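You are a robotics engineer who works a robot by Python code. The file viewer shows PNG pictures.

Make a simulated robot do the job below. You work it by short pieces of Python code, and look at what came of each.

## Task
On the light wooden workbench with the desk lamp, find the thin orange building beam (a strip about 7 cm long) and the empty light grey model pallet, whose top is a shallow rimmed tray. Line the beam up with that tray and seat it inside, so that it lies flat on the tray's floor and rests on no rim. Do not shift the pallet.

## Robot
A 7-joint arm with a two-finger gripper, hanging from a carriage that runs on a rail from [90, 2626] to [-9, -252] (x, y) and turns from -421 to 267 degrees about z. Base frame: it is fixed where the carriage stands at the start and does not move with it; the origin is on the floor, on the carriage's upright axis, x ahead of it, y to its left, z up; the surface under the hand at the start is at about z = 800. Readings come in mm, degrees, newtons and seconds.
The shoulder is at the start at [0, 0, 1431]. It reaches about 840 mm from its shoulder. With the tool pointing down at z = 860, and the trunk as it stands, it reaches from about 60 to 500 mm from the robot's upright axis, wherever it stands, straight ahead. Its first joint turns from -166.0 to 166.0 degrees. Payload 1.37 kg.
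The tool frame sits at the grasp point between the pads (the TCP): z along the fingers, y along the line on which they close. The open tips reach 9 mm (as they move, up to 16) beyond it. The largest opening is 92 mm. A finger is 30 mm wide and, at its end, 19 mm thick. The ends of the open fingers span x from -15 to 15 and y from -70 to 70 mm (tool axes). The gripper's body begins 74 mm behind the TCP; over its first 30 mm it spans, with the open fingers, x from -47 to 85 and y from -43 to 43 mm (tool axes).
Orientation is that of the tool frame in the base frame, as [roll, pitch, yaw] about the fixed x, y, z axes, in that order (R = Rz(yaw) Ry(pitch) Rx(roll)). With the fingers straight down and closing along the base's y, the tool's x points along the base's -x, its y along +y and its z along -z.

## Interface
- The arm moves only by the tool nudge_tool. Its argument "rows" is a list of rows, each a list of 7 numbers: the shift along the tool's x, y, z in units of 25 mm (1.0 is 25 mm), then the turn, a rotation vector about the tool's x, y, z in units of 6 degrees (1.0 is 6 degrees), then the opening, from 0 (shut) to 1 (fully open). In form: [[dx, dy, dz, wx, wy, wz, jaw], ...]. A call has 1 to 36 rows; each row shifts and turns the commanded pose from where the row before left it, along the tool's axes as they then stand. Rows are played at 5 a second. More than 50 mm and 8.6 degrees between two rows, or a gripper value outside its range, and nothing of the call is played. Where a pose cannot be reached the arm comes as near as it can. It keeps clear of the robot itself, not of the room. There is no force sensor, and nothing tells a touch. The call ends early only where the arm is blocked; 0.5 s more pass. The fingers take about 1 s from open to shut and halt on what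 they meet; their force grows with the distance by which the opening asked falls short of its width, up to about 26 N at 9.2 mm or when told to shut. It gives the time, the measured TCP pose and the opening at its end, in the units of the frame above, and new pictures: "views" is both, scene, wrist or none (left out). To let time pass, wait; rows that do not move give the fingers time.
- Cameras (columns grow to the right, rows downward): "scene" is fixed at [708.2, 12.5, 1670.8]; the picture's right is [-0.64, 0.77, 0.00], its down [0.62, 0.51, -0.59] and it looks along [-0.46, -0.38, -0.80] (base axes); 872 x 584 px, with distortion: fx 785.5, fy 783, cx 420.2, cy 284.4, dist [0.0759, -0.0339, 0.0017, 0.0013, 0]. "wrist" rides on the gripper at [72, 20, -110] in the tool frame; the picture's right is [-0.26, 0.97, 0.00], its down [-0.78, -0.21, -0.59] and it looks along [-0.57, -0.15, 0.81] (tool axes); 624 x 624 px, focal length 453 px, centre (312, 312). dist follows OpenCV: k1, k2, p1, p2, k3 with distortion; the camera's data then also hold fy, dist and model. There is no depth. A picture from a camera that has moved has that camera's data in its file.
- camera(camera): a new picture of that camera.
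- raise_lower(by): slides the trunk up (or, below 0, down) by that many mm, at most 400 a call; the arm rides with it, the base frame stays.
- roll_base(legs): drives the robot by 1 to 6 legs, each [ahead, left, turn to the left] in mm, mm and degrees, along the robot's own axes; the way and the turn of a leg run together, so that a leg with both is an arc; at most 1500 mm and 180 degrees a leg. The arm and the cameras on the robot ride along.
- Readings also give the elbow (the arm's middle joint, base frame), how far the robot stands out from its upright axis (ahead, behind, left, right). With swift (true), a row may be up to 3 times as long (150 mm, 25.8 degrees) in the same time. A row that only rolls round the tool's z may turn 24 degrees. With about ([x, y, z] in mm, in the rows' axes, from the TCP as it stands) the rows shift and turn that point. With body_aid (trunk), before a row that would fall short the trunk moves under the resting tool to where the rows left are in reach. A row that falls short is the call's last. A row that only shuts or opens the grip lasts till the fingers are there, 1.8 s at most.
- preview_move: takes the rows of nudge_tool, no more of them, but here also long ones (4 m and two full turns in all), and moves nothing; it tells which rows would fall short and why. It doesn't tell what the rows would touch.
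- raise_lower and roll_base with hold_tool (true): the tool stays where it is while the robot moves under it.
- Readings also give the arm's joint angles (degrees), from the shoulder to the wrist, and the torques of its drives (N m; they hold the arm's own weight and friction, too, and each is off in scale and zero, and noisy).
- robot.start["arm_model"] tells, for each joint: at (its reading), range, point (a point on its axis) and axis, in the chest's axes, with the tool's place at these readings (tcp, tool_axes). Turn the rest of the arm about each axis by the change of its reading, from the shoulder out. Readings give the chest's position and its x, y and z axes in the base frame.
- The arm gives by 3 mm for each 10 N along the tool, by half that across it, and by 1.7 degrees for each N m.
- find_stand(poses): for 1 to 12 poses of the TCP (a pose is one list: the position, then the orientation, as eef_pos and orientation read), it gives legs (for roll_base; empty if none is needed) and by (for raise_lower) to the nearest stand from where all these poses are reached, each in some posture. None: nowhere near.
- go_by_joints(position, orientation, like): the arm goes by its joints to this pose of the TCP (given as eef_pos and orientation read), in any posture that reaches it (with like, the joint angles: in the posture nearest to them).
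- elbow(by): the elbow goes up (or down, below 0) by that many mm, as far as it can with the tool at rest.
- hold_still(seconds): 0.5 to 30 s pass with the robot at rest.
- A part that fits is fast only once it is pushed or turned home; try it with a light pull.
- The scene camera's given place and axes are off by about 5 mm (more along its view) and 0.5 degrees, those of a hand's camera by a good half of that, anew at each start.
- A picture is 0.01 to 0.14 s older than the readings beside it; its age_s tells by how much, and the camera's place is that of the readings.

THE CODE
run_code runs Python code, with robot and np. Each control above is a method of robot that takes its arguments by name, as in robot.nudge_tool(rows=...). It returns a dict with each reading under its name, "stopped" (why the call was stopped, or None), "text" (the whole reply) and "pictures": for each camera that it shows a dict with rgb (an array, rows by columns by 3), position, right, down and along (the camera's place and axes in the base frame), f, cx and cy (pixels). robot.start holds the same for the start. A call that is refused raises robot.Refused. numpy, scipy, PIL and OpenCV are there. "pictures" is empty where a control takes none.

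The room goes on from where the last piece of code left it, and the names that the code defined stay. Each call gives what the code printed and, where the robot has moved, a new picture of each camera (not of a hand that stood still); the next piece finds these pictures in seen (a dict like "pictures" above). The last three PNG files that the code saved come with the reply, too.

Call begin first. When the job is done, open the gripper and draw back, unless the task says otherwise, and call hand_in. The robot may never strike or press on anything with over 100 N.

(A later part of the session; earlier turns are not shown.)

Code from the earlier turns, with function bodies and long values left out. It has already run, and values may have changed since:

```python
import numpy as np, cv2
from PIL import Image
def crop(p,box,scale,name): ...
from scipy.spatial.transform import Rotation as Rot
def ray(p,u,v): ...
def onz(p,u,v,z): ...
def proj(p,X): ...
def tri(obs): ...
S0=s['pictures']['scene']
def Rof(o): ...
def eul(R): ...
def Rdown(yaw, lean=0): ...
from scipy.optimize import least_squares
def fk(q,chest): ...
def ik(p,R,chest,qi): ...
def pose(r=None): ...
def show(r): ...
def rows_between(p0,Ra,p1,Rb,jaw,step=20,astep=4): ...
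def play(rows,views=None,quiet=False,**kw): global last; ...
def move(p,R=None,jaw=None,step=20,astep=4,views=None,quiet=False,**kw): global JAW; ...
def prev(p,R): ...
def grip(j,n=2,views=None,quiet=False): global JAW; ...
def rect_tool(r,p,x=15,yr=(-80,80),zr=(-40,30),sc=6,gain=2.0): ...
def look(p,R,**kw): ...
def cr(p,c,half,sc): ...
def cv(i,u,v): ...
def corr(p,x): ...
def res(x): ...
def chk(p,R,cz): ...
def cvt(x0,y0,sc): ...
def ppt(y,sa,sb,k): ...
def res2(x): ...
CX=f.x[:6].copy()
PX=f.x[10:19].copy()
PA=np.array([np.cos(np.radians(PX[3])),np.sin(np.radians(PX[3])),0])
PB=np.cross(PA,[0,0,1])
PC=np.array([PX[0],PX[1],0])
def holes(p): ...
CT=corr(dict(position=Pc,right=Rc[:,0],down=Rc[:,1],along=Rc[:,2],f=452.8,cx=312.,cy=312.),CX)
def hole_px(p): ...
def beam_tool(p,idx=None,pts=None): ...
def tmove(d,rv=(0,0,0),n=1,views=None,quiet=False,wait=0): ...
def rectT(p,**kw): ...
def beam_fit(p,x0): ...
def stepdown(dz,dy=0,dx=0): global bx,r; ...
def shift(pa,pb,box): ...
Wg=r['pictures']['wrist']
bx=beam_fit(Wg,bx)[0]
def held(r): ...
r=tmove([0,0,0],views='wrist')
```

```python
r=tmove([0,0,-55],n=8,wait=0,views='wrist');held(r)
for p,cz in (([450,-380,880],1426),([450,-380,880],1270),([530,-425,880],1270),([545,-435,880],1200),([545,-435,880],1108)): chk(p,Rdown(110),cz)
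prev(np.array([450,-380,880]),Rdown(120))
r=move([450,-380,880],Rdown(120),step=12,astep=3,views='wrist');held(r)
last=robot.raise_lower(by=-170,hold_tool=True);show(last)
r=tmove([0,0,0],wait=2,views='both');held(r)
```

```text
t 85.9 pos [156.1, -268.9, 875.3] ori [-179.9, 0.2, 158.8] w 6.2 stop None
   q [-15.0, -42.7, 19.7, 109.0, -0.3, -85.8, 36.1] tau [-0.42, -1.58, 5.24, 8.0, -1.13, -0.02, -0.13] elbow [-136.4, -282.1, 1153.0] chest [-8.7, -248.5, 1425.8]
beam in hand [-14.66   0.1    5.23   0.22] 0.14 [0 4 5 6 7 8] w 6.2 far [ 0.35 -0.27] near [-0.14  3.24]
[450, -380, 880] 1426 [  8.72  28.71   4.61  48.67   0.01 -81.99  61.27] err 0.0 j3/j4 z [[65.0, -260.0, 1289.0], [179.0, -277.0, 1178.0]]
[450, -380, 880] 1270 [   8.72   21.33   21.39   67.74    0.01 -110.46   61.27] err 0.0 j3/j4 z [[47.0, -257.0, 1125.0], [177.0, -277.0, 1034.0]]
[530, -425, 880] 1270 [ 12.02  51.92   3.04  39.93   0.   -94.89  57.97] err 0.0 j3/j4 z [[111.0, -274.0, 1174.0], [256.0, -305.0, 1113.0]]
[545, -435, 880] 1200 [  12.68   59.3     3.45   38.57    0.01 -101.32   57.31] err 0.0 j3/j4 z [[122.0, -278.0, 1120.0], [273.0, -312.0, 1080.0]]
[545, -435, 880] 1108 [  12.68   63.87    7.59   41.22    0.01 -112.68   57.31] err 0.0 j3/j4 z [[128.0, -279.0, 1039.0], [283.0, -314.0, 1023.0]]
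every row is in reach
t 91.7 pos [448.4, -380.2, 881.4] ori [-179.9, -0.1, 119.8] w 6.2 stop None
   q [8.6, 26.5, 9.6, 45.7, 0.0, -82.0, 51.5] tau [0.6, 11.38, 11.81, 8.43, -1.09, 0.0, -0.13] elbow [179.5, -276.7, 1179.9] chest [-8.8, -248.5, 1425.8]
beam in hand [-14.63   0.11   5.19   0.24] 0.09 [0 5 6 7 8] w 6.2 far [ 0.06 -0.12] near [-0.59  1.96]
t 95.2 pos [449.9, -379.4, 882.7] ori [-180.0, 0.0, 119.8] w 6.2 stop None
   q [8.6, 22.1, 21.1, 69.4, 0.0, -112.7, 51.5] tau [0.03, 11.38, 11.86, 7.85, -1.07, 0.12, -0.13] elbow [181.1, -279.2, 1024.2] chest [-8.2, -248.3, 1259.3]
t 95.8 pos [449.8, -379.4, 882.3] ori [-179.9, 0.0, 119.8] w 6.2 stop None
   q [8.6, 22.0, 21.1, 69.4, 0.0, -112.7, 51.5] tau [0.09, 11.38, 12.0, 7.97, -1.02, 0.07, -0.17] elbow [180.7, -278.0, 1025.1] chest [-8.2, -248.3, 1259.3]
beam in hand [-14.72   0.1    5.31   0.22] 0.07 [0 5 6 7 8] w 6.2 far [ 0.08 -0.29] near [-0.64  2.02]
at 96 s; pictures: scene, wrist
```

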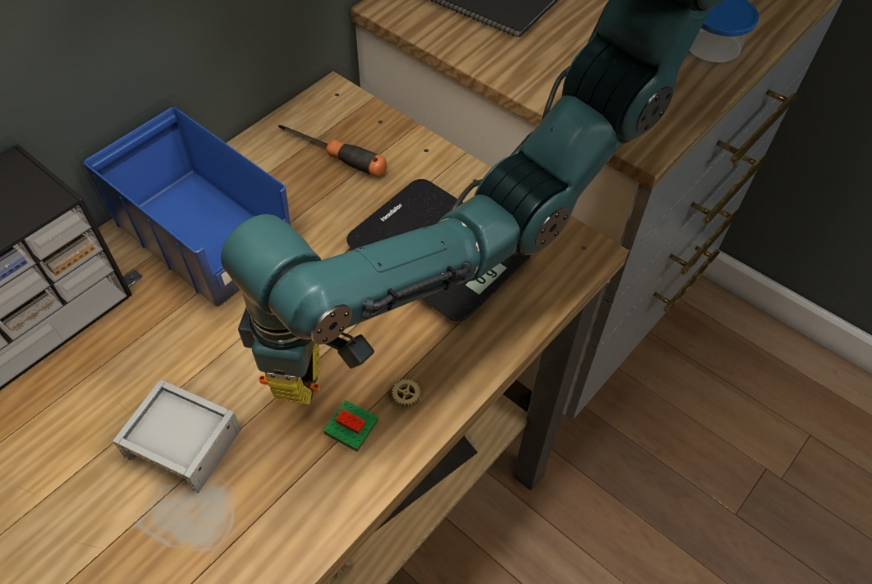

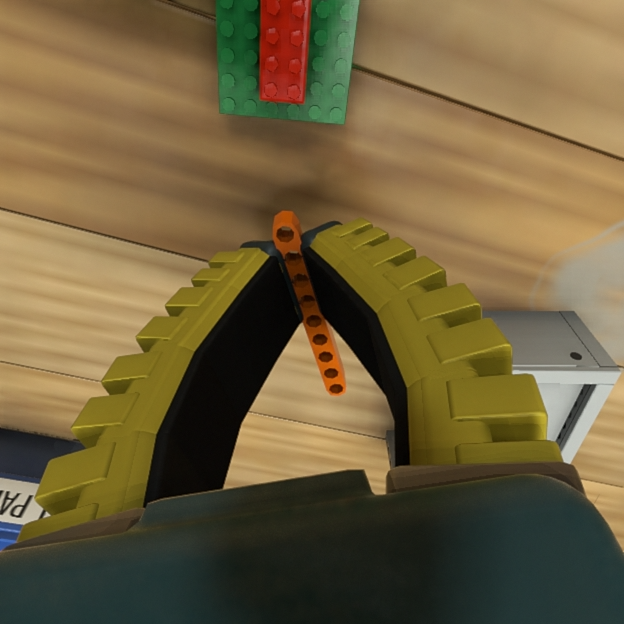

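```python
Rp=Rdown(PX[3])
prev(np.array([540,-433,888]),Rp)
r=move([540,-433,888],Rp,step=10,astep=3,views='wrist');held(r)
last=robot.raise_lower(by=-100,hold_tool=True);show(last)
last=robot.hold_still(seconds=1)
TP=PC+14.5*PA-3*PB
prev(TP+[0,0,885],Rp)
r=move(TP+[0,0,885],Rp,step=6,views='wrist');held(r)
last=robot.raise_lower(by=float(1108-last['chest position'][2]),hold_tool=True);show(last)
r=tmove([0,0,0],wait=4,views='both');held(r);print(TP)
```

```text
every row is in reach
t 98.7 pos [539.1, -433.5, 886.1] ori [179.9, 0.0, 104.2] w 6.2 stop None
   q [12.6, 55.6, 4.3, 34.3, 0.0, -94.0, 63.1] tau [-0.58, 15.37, 13.58, 8.58, -1.25, 0.0, -0.11] elbow [264.1, -311.8, 1123.3] chest [-8.2, -248.3, 1259.3]
beam in hand [-14.63   0.11   5.21   0.2 ] 0.07 [0 7 8] w 6.2 far [nan nan] near [-0.3   0.81]
t 103.5 pos [539.3, -433.1, 886.5] ori [179.9, 0.0, 104.3] w 6.2 stop None
   q [12.5, 56.0, 9.3, 42.0, 0.0, -107.2, 63.1] tau [-0.31, 15.63, 13.22, 8.23, -1.05, 0.04, -0.21] elbow [270.8, -311.1, 1059.2] chest [-8.6, -248.2, 1176.7]
every row is in reach
t 106.3 pos [564.7, -454.0, 887.1] ori [179.8, 0.0, 104.3] w 6.2 stop None
   q [13.9, 81.1, -8.0, 17.5, 0.0, -90.4, 61.7] tau [-0.06, 16.21, 13.65, 8.3, -1.18, 0.09, -0.19] elbow [297.9, -324.7, 1145.5] chest [-7.5, -248.3, 1177.6]
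beam in hand [-14.69   0.09   5.3    0.26] 0.06 [0 7 8] w 6.2 far [nan nan] near [-0.68  1.44]
t 108.9 pos [564.9, -453.9, 887.1] ori [179.9, 0.0, 104.3] w 6.2 stop None
   q [13.9, 90.6, -4.1, 4.7, 0.0, -91.0, 61.7] tau [0.29, 17.05, 13.41, 8.0, -1.19, 0.04, -0.19] elbow [295.7, -326.8, 1137.8] chest [-8.2, -248.6, 1111.5]
t 109.9 pos [564.9, -453.9, 886.9] ori [179.9, 0.0, 104.3] w 6.2 stop None
   q [13.9, 90.6, -4.1, 4.7, 0.0, -91.0, 61.7] tau [0.04, 16.69, 13.28, 8.32, -1.14, 0.04, -0.18] elbow [295.7, -326.8, 1137.8] chest [-8.2, -248.6, 1111.6]
beam in hand [-14.68   0.09   5.28   0.24] 0.07 [0 7 8] w 6.2 far [-14.22 -32.62] near [-0.69  1.46]
[ 564.42 -454.04    0.  ]
at 110 s; pictures: scene, wrist
```

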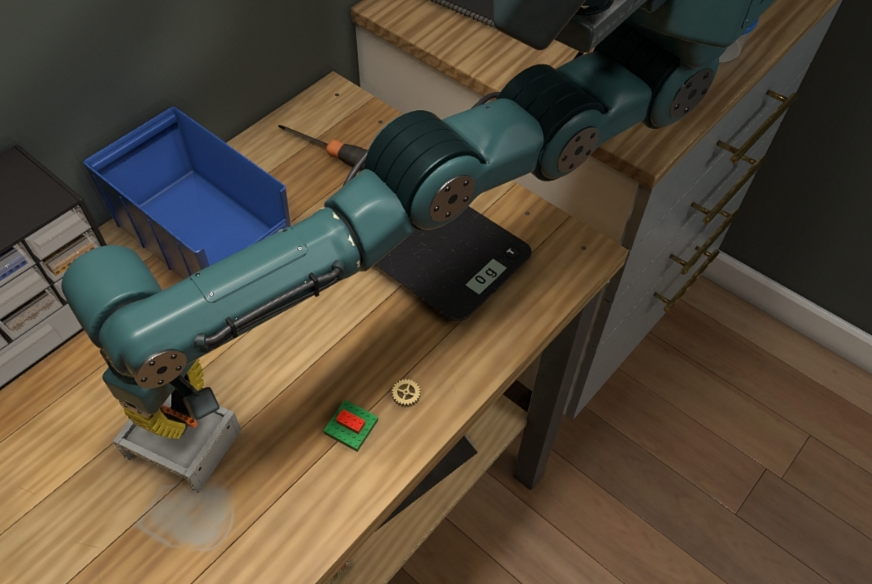

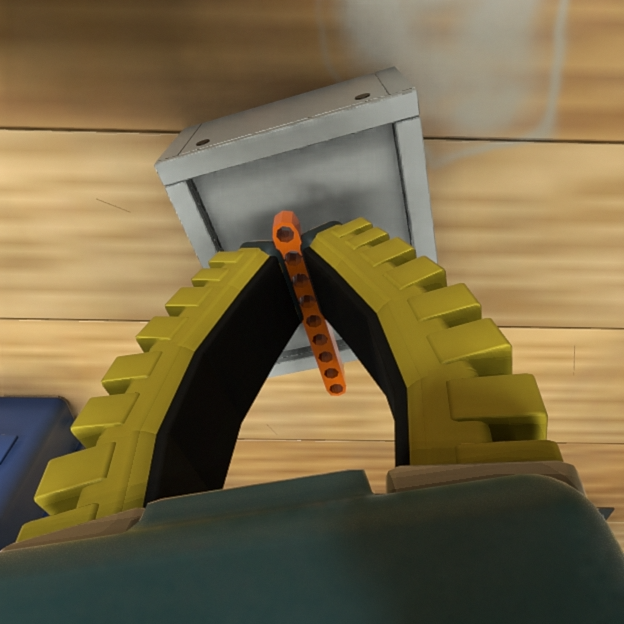

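```python
prev(pose()[0]+[0,0,-36],Rp)
r=tmove([0.5,-2.5,0],n=2,wait=1)
r=tmove([0,0,19],n=8,wait=2,views='both');held(r)
def overlay(r,name,box=(120,70,480,430),sc=3):
    p=corr(r['pictures']['wrist'],CX)
    im=np.array(Image.fromarray(p['rgb']).crop(box).resize(((box[2]-box[0])*sc,(box[3]-box[1])*sc),Image.BICUBIC))
    for k,col in (('i',(0,255,0)),('o',(0,255,255)),('f',(255,0,255))):
        for a,b in ((1,1),(1,-1),(-1,-1),(-1,1)):
            uv=(proj(p,ppt(PX,a,b,k))[0]-box[:2]+0.5)*sc;cv2.circle(im,tuple(map(int,uv)),3,col,-1)
        if k!='o':
            uv=(proj(p,np.array([ppt(PX,-1,1,k),ppt(PX,-1,-1,k)]))-box[:2]+0.5)*sc;cv2.line(im,tuple(map(int,uv[0])),tuple(map(int,uv[1])),col,1)
    Image.fromarray(im).save(name)
overlay(r,'a.png')
```

```text
every row is in reach
t 110.8 pos [562.4, -455.2, 886.4] ori [-180.0, -0.1, 104.3] w 6.2 stop None
   q [14.0, 91.9, -4.4, 1.2, 0.0, -88.7, 61.6] tau [0.2, 17.3, 13.64, 8.02, -1.13, 0.07, -0.18] elbow [293.4, -326.0, 1150.5] chest [-8.0, -249.0, 1117.4]
t 112.9 pos [562.7, -454.9, 866.6] ori [179.9, 0.0, 104.3] w 6.2 stop None
   q [14.0, 92.9, -8.8, 2.0, 0.0, -86.0, 61.7] tau [-0.07, 17.4, 13.33, 7.83, -1.15, 0.06, -0.14] elbow [298.8, -324.4, 1144.1] chest [-7.8, -249.0, 1117.4]
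beam in hand [-14.29   0.13   4.93   0.17] 0.04 [0 7 8] w 6.2 far [ 1.59 -0.47] near [-0.68  0.95]
at 113 s; pictures: scene, wrist, a.png
```

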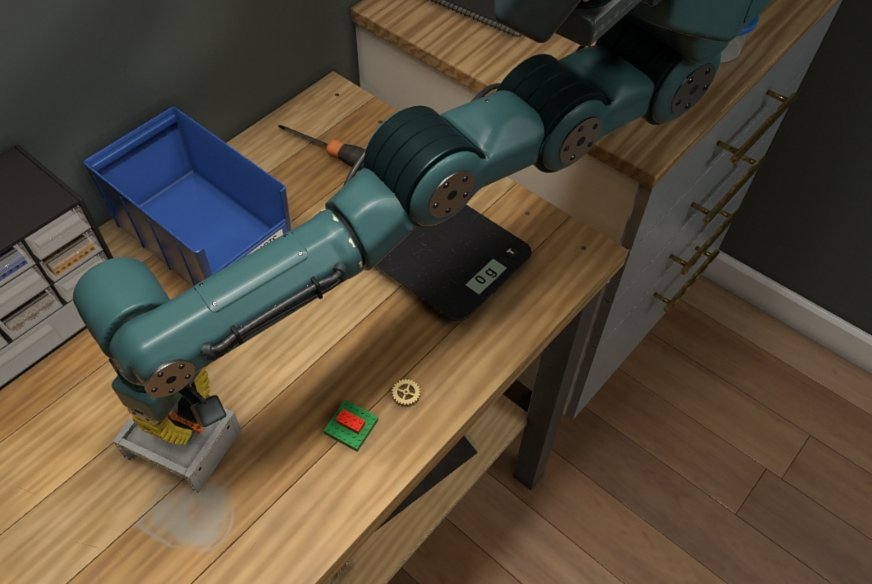

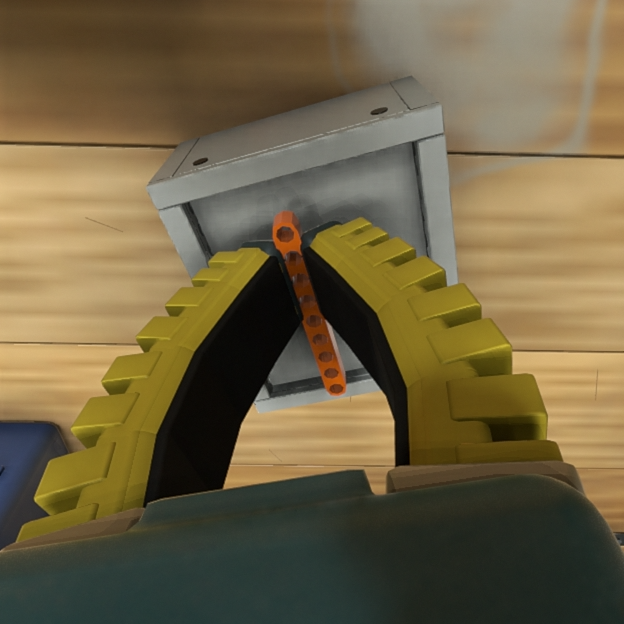

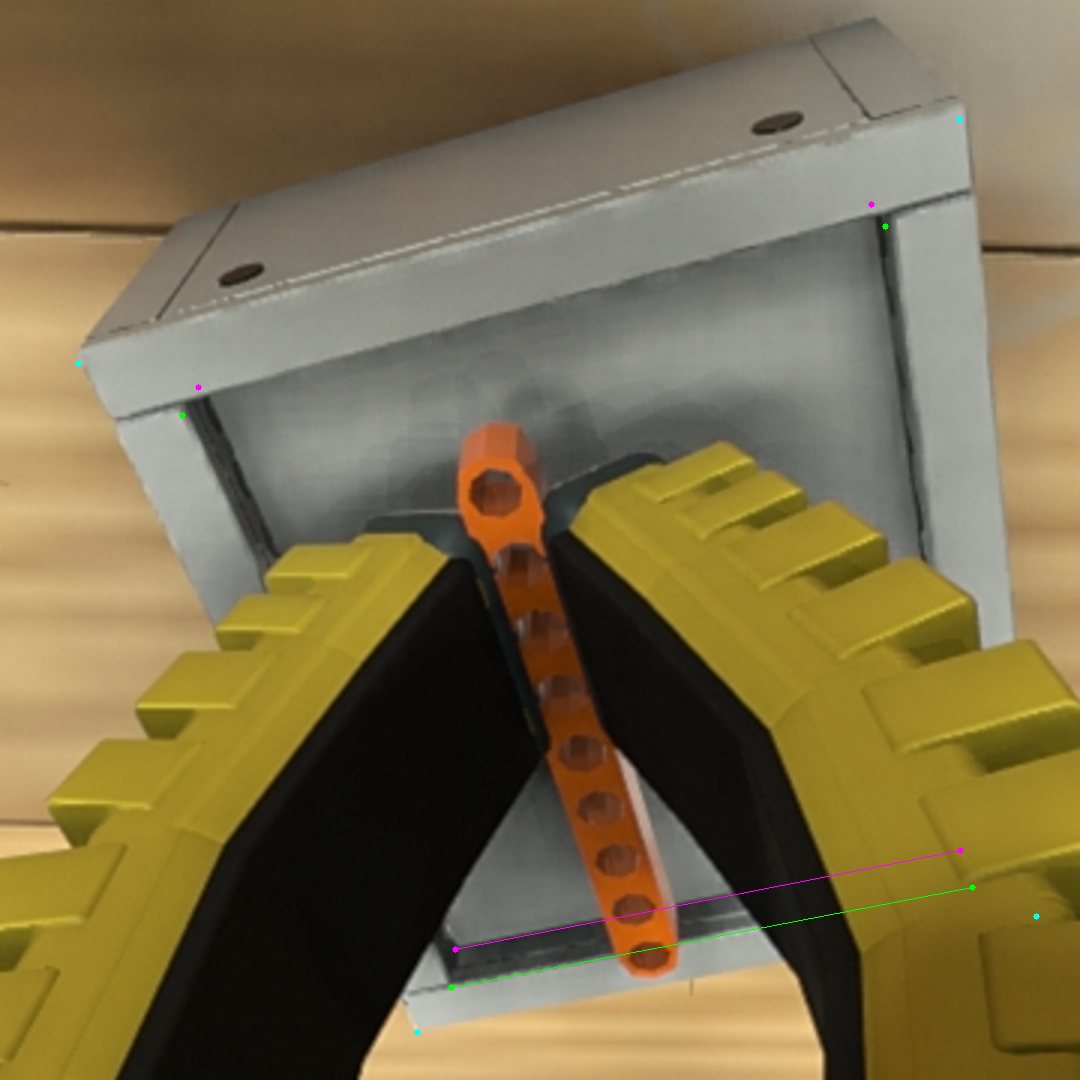

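```python
c4=cvt(120,70,3)
D4=[(1,-1,'i',c4(182,404)),(1,1,'i',c4(894,212)),(-1,-1,'i',c4(449,983)),(1,-1,'o',c4(81,352)),(1,1,'o',c4(965,104)),(-1,-1,'o',c4(415,1030)),(-1,-1,'f',c4(453,948)),(1,1,'t',c4(877,18))]
def ploc(sa,sb,k):
    La,Lb,rim,dep,hh=PX[4:];e=rim if k in 'ot' else 0
    return np.array([sa*(La/2+e),sb*(Lb/2+e),{'i':0,'o':0,'f':dep,'t':hh}[k]])
def fitp(D4,x0):
    def rs(x):
        R=Rot.from_rotvec(np.radians(x[3:])).as_matrix()
        return np.r_[np.concatenate([proj(CT,x[:3]+R@ploc(a,b,k))[0]-uv for a,b,k,uv in D4]),x[3:5]/0.5]
    f=least_squares(rs,x0);return f.x,f.fun
px,fu=fitp(D4,[-14,5,21,0,0,0]);print(px,fu)
print('beam centre in tray (a,b):',-14.4-px[0],0.15-px[1],' beam bottom above rim',px[2]-12.8,' above floor',px[2]+PX[7]-12.8)
```

```text
[-15.48   5.62  19.78   0.19  -0.06   0.12] [ 0.09 -0.53 -0.71  0.54  0.69  0.3  -1.18 -0.61  0.78  0.27  0.44  0.04
  0.58 -0.62 -0.25  0.52  0.38 -0.12]
beam centre in tray (a,b): 1.0761485009921028 -5.46770846629303  beam bottom above rim 6.979311002618989  above floor 14.261836009502208
at 113 s; pictures: none, as the robot has not moved
```

```python
def track(pa,pb,pts,h=14):
    a=cv2.cvtColor(pa['rgb'],cv2.COLOR_RGB2GRAY);b=cv2.cvtColor(pb['rgb'],cv2.COLOR_RGB2GRAY)
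    p0=np.array(pts,np.float32).reshape(-1,1,2)
    p1,st,er=cv2.calcOpticalFlowPyrLK(a,b,p0,None,winSize=(2*h+1,2*h+1),maxLevel=2)
    return p1.reshape(-1,2)
TK=[d for d in D4 if d[2] in 'io' and d[0]==1]+[d for d in D4 if d[2]=='t']
def down(dz,dy=0,dx=0):
    global r,TK,px
    pa=r['pictures']['wrist']
    r=tmove([dx,dy,dz],n=max(1,int(abs(dz)/1.5)),wait=2,views='wrist',quiet=True);pb=r['pictures']['wrist']
    n=track(pa,pb,[d[3] for d in TK],10);TK=[(*d[:3],tuple(u)) for d,u in zip(TK,n)]
    def rs(x):
        R=Rot.from_rotvec(np.radians(np.r_[px[3:5],x[3]])).as_matrix()
        return np.concatenate([proj(CT,x[:3]+R@ploc(a,b,k))[0]-uv for a,b,k,uv in TK])
    f=least_squares(rs,px[[0,1,2,5]]);px[[0,1,2,5]]=f.x
    print(dz,'tray',f.x,'gap',round(px[2]+PX[7]-12.8,2),'z',r['eef_pos'][2],'w',r['gripper_width'],'tau',r['joint torques'][1:6],'q',r['joint angles'][1:4],'chest',r['chest position'][2])
down(0)
down(3,dy=1.2)
down(4)
down(3.5)
held(r)
```

```text
0 tray [-15.36   5.97  19.19  -0.02] gap 13.67 z 866.8 w 6.2 tau [16.79, 13.29, 8.16, -1.14, 0.09] q [92.9, -8.8, 2.0] chest 1117.4
3 tray [-14.91   5.52  17.8   -0.06] gap 12.28 z 865.0 w 6.2 tau [17.25, 13.36, 7.88, -1.16, 0.08] q [92.3, -8.8, 3.1] chest 1117.4
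4 tray [-15.55   4.1   12.6   -0.02] gap 7.08 z 860.2 w 6.2 tau [17.16, 13.49, 7.85, -1.12, 0.12] q [90.9, -8.8, 5.0] chest 1117.4
3.5 tray [-15.61   4.13   9.6    0.08] gap 4.09 z 858.1 w 6.2 tau [17.18, 13.33, 7.73, -1.13, 0.06] q [90.6, -8.9, 5.1] chest 1117.4
beam in hand [-14.42   0.16   4.99   0.22] 0.07 [0 7 8] w 6.2 far [ 0.36 -0.48] near [-0.84  0.32]
at 116 s; pictures: scene, wrist
```

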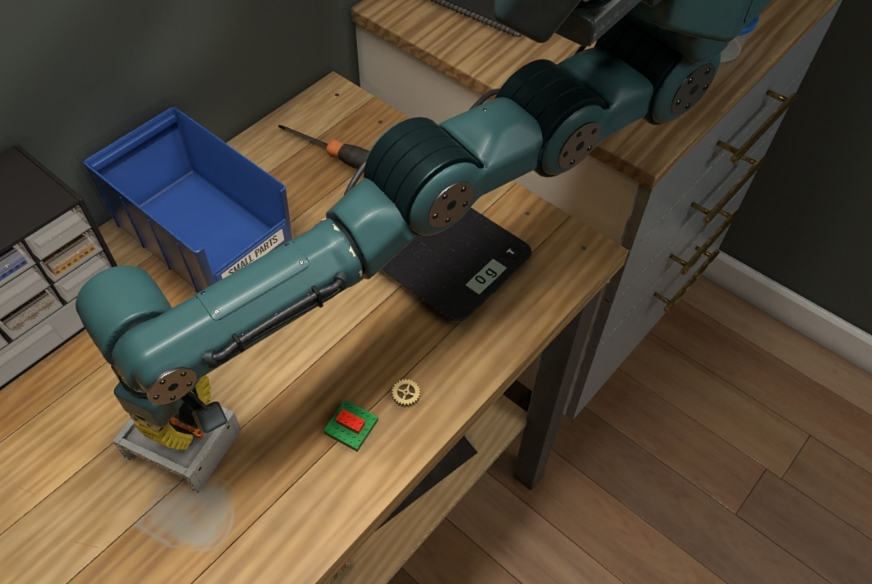

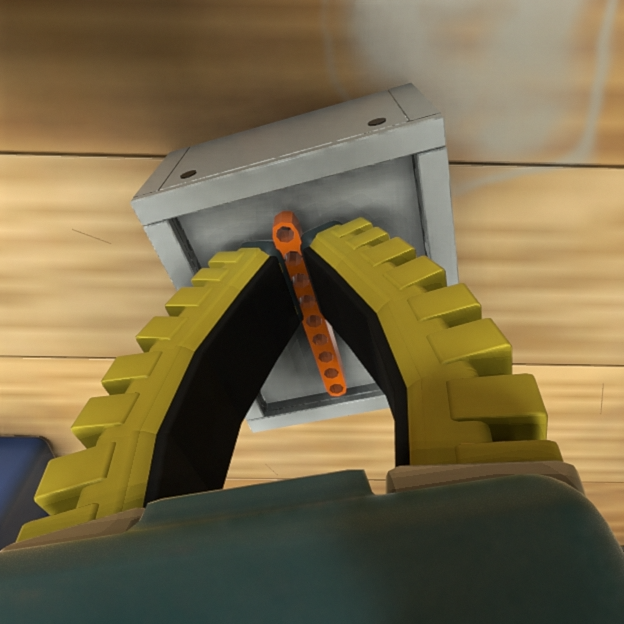

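```python
for i in range(8):
    down(1.0 if i<2 else 0.7)
    t=r['joint torques']
    if t[1]+t[2]+t[3]<37.0 or px[2]+PX[7]-12.8<-1: break
held(r)
Image.fromarray(cr(r['pictures']['wrist'],(305,290),160,3)).save('a.png')
```

```text
1.0 tray [-15.61   4.23   8.59  -0.05] gap 3.07 z 855.6 w 6.2 tau [16.77, 13.25, 8.12, -1.15, 0.09] q [90.5, -8.9, 5.2] chest 1117.4
1.0 tray [-15.61   4.26   7.59  -0.04] gap 2.08 z 854.9 w 6.2 tau [16.87, 13.56, 8.24, -1.16, 0.04] q [90.3, -8.9, 5.3] chest 1117.4
0.7 tray [-15.64   4.24   6.61  -0.1 ] gap 1.09 z 853.6 w 6.2 tau [16.86, 13.3, 7.97, -1.11, 0.06] q [90.2, -9.0, 5.4] chest 1117.4
0.7 tray [-15.39   4.35   5.12   0.02] gap -0.4 z 854.4 w 6.2 tau [16.59, 13.0, 7.96, -1.11, 0.05] q [90.0, -9.0, 5.5] chest 1117.4
0.7 tray [-15.51   4.3    5.51  -0.04] gap -0.01 z 854.4 w 6.2 tau [16.66, 13.09, 8.03, -1.09, 0.01] q [90.0, -9.0, 5.5] chest 1117.4
0.7 tray [-14.39   4.74   4.99  -1.62] gap -0.53 z 854.0 w 7.2 tau [15.53, 11.87, 7.0, -0.98, 0.25] q [89.8, -8.9, 5.9] chest 1117.4
beam in hand [-14.68   0.04   4.84   0.22] 0.01 [0 7 8] w 7.2 far [0.11 0.56] near [-0.97  1.57]
at 121 s; pictures: scene, wrist, a.png
```

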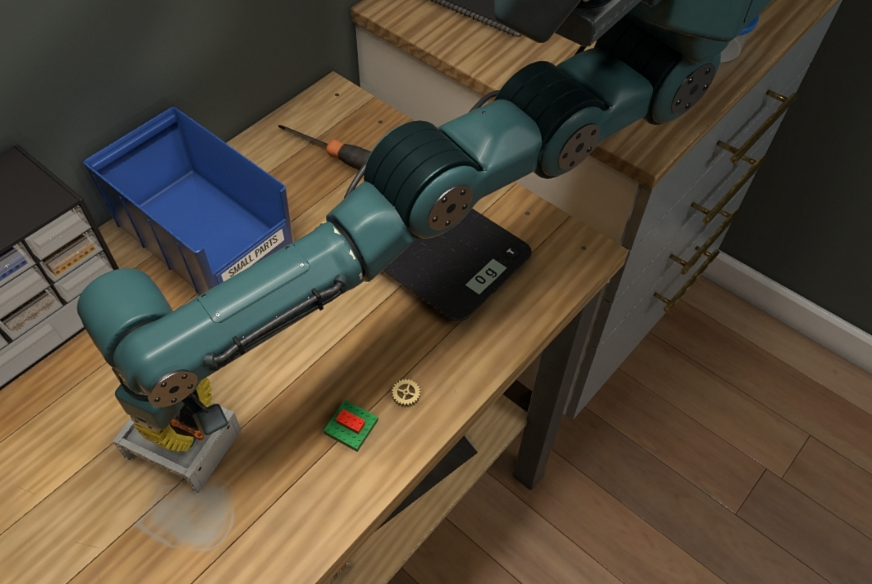

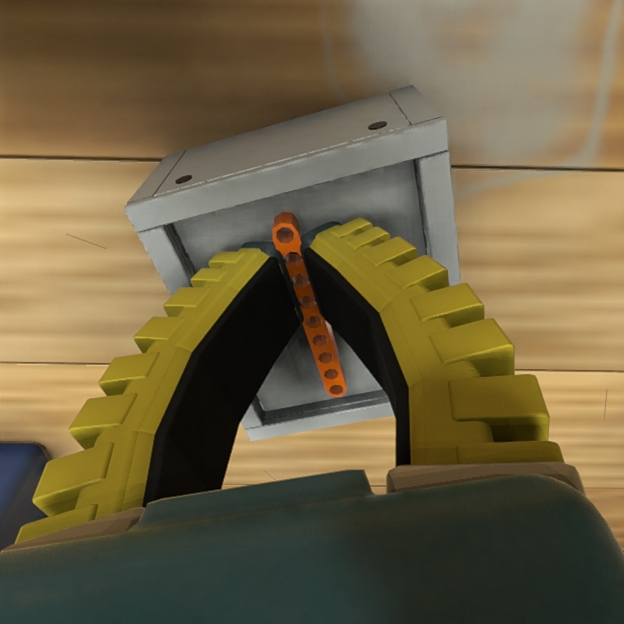

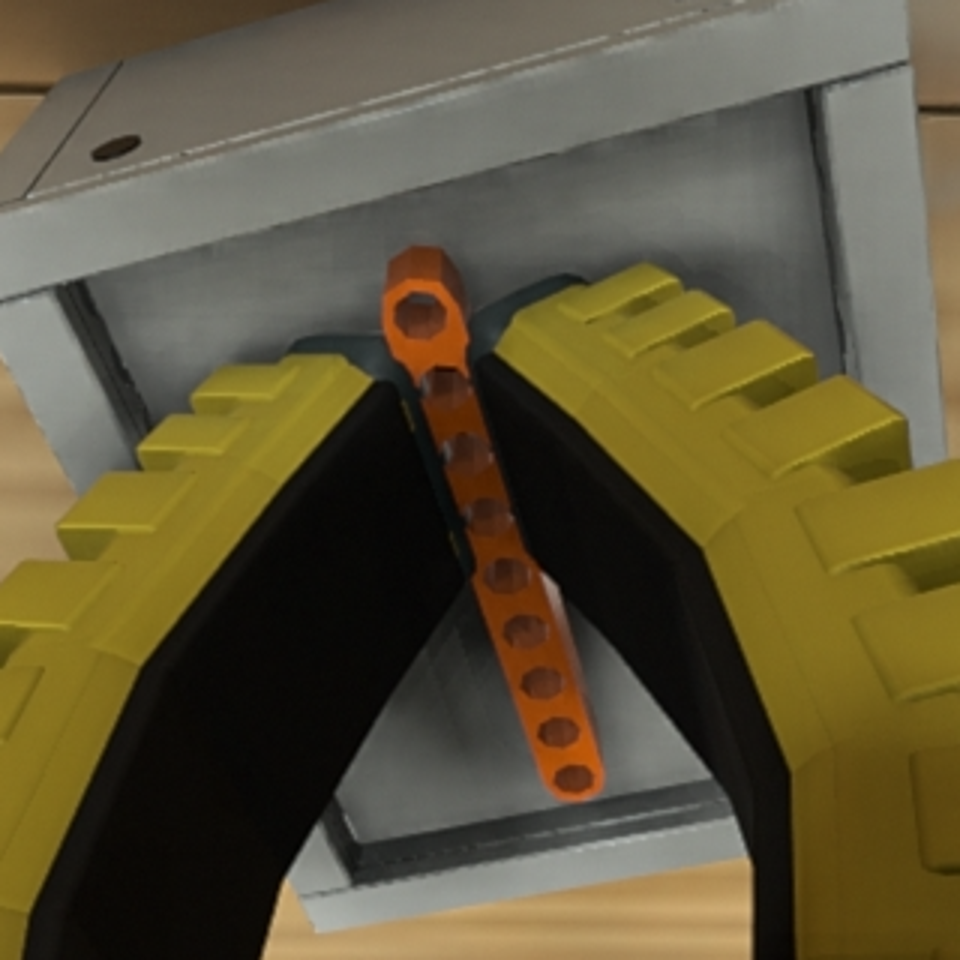

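```python
r=tmove([0,0,-1.3],wait=2,views='wrist');held(r)
r=grip(0.08,2,quiet=False)
r=grip(0.135,2,'wrist');held(r)
Image.fromarray(cr(r['pictures']['wrist'],(305,290),160,3)).save('a.png')
r=tmove([0,0,-12],n=8,wait=1,views='both')
```

```text
t 121.3 pos [563.9, -455.4, 853.9] ori [179.9, 0.0, 104.3] w 6.4 stop None
   q [14.0, 89.4, -8.9, 6.8, 0.0, -87.2, 61.7] tau [-0.23, 16.77, 13.12, 7.6, -1.12, 0.11, -0.19] elbow [296.6, -323.9, 1125.1] chest [-7.7, -249.1, 1117.4]
beam in hand [-14.46   0.13   4.99   0.23] 0.1 [0 7 8] w 6.4 far [ 0.28 -0.21] near [-0.95  1.03]
t 121.8 pos [563.9, -455.4, 853.7] ori [179.9, 0.0, 104.3] w 9.4 stop None
   q [14.0, 89.3, -8.9, 6.9, 0.0, -87.2, 61.7] tau [-0.08, 16.95, 13.41, 8.32, -1.12, 0.04, -0.14] elbow [296.6, -323.9, 1125.1] chest [-7.8, -249.0, 1117.4]
t 122.4 pos [564.0, -455.4, 854.0] ori [179.9, 0.0, 104.3] w 13.6 stop None
   q [14.0, 89.3, -8.9, 6.9, 0.0, -87.2, 61.7] tau [-0.01, 16.52, 13.34, 8.09, -1.09, 0.04, -0.2] elbow [296.6, -323.9, 1125.1] chest [-7.7, -249.0, 1117.4]
beam in hand [-14.14  -0.02   4.89   0.44] 0.12 [0 5 6 7 8] w 13.6 far [-0.68 -0.38] near [-1.34  0.84]
t 124.3 pos [563.7, -452.4, 865.5] ori [179.8, 0.0, 104.3] w 13.6 stop None
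   q [13.9, 92.0, -8.3, 2.8, 0.0, -86.4, 61.8] tau [-0.46, 16.27, 13.05, 7.84, -1.13, 0.11, -0.15] elbow [295.2, -322.6, 1139.2] chest [-7.8, -249.0, 1117.4]
at 124 s; pictures: scene, wrist, a.png
```

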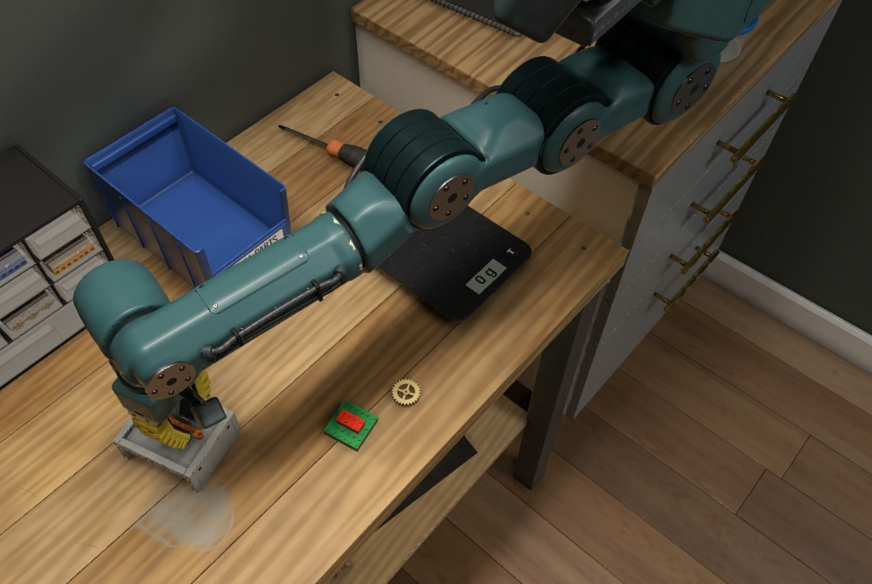

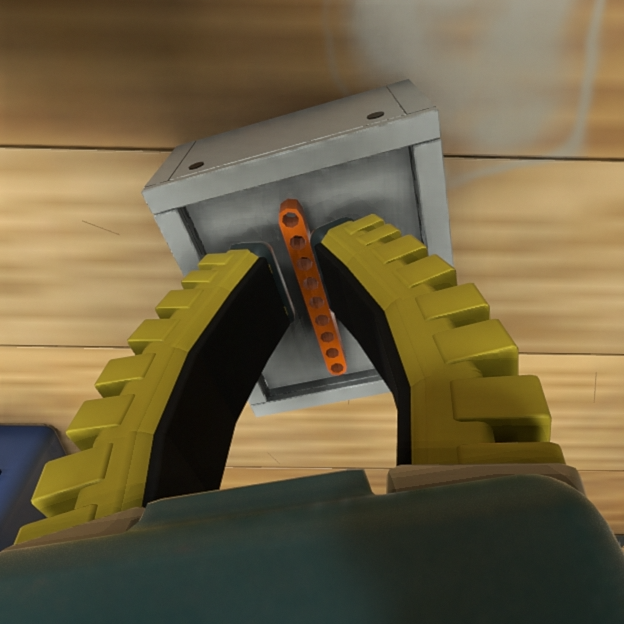

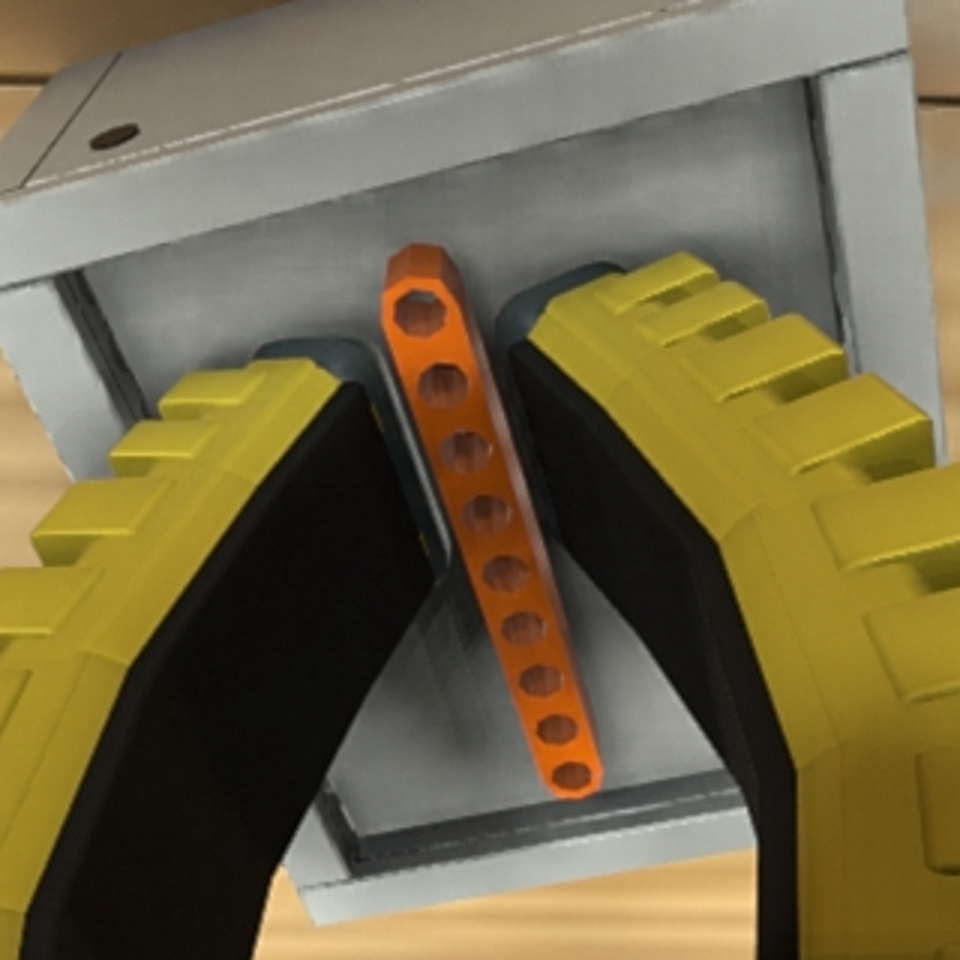

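```python
last=robot.raise_lower(by=50);show(last)
r=grip(1.0,2,'wrist');Wf=r['pictures']['wrist']
Image.fromarray(cr(Wf,(305,220),155,3)).save('a.png')
last=robot.raise_lower(by=260);show(last)
prev(np.array([330,-330,1020]),Rdown(140))
r=move([330,-330,1020],Rdown(140),step=25,views='both')
last=robot.hold_still(seconds=2)
Sf=robot.camera(camera='scene')['pictures']['scene']
Image.fromarray(np.hstack([cr(S0,(178,435),75,5),cr(Sf,(178,435),75,5)])).save('b.png')
pts=[(161,380),(234,412),(189,478),(113,441),(198,492),(228,427),(200,469)]
print('pallet px shift',track(S0,Sf,pts,5)-np.array(pts))
pts=[(406,391),(350,422),(487,276),(377,167),(252,256)]
print('others px shift',track(S0,Sf,pts,10)-np.array(pts))
h=hole_px(Wf);print(h)
pf=corr(Wf,CX)
for u,v,_ in h:
    X=onz(pf,u,v,PX[2]-PX[7]+7.8);print(((X-PC)@PA).round(1),((X-PC)@PB).round(1))
```

```text
t 125.5 pos [563.0, -452.6, 915.3] ori [179.9, 0.0, 104.3] w 13.6 stop None
   q [13.8, 92.0, -8.8, 3.9, 0.0, -87.0, 61.8] tau [-0.14, 17.03, 13.31, 7.77, -1.15, -0.02, -0.21] elbow [297.6, -323.4, 1185.8] chest [-7.7, -248.3, 1165.6]
t 126.8 pos [562.6, -452.5, 915.5] ori [179.9, 0.0, 104.3] w 92.0 stop None
   q [13.8, 92.1, -8.7, 3.6, 0.0, -86.9, 61.8] tau [-0.1, 16.85, 12.98, 8.17, -1.15, 0.07, -0.17] elbow [296.0, -326.1, 1185.4] chest [-7.7, -248.3, 1165.6]
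t 131.0 pos [564.3, -452.7, 1174.0] ori [179.9, 0.0, 104.3] w 92.0 stop None
   q [13.8, 93.6, -12.5, 6.0, 0.0, -87.0, 61.8] tau [-0.13, 17.02, 13.63, 8.11, -1.12, 0.02, -0.17] elbow [298.1, -323.7, 1446.6] chest [-9.3, -247.7, 1426.3]
every row is in reach
t 134.7 pos [327.4, -330.6, 1020.4] ori [-179.9, 0.1, 140.0] w 92.0 stop None
   q [3.5, -40.7, 96.2, 44.4, -0.2, -99.9, 36.4] tau [0.42, 4.59, 12.48, 8.21, -1.01, -0.03, -0.19] elbow [35.9, -249.9, 1227.1] chest [-8.9, -249.5, 1406.1]
pallet px shift [[-0.16  0.57]
 [-0.03 -0.13]
 [-0.04 -0.19]
 [ 0.1  -0.07]
 [ 0.17  0.1 ]
 [-0.01 -0.1 ]
 [-0.22 -0.18]]
others px shift [[402.99 132.29]
 [ -0.02  -0.05]
 [  0.01  -0.01]
 [122.02  39.62]
 [  0.03   0.04]]
[[293.63 167.05 105.  ]
 [299.21 186.08 100.  ]
 [304.59 204.2  104.  ]
 [309.53 221.62 109.  ]
 [318.63 253.55  93.  ]
 [322.73 268.38  78.  ]
 [326.95 282.77  64.  ]
 [331.   296.62  58.  ]]
33.0 -3.6
24.9 -3.6
16.9 -3.6
8.8 -3.7
-7.1 -3.8
-15.1 -4.0
-23.1 -4.0
-31.2 -4.1
at 137 s; pictures: scene, wrist, a.png, b.png
```

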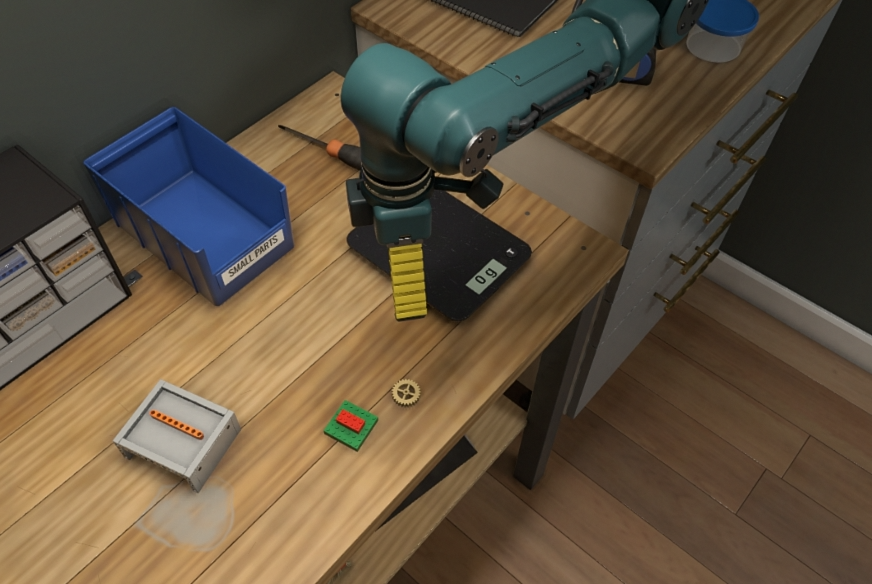

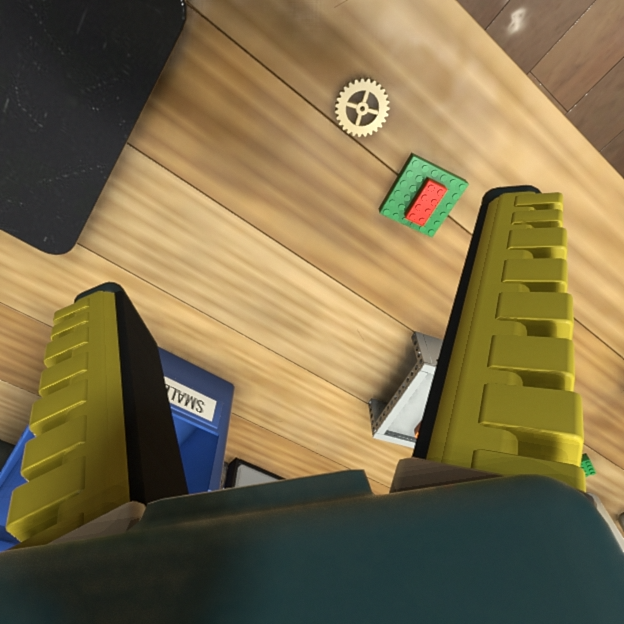

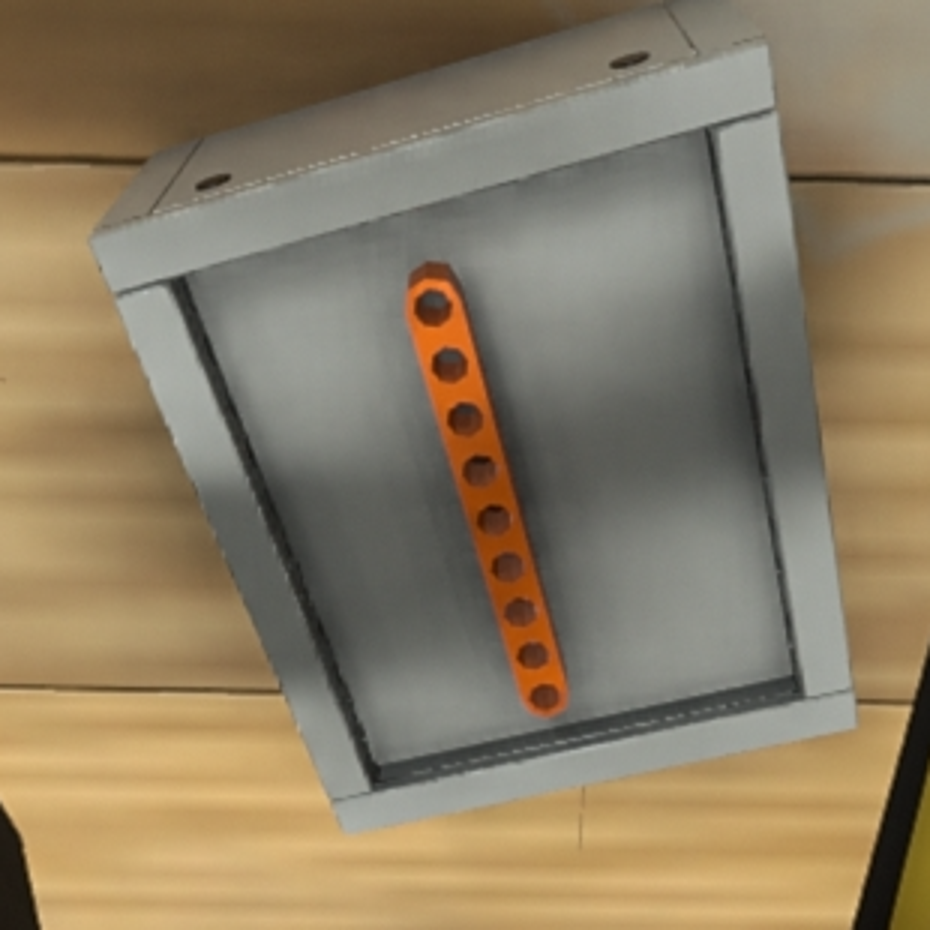

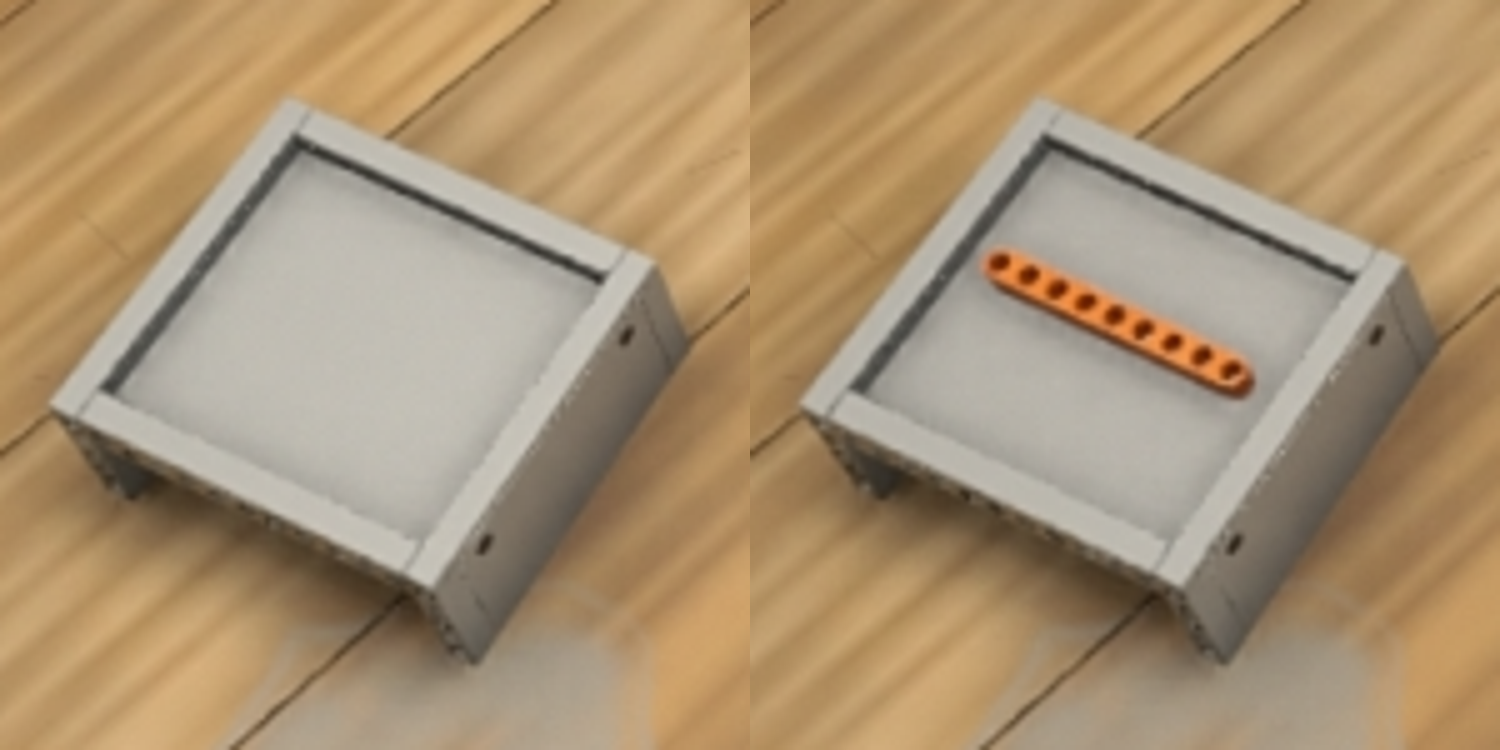

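Request:
hand_in()

```text
Handed in.
```

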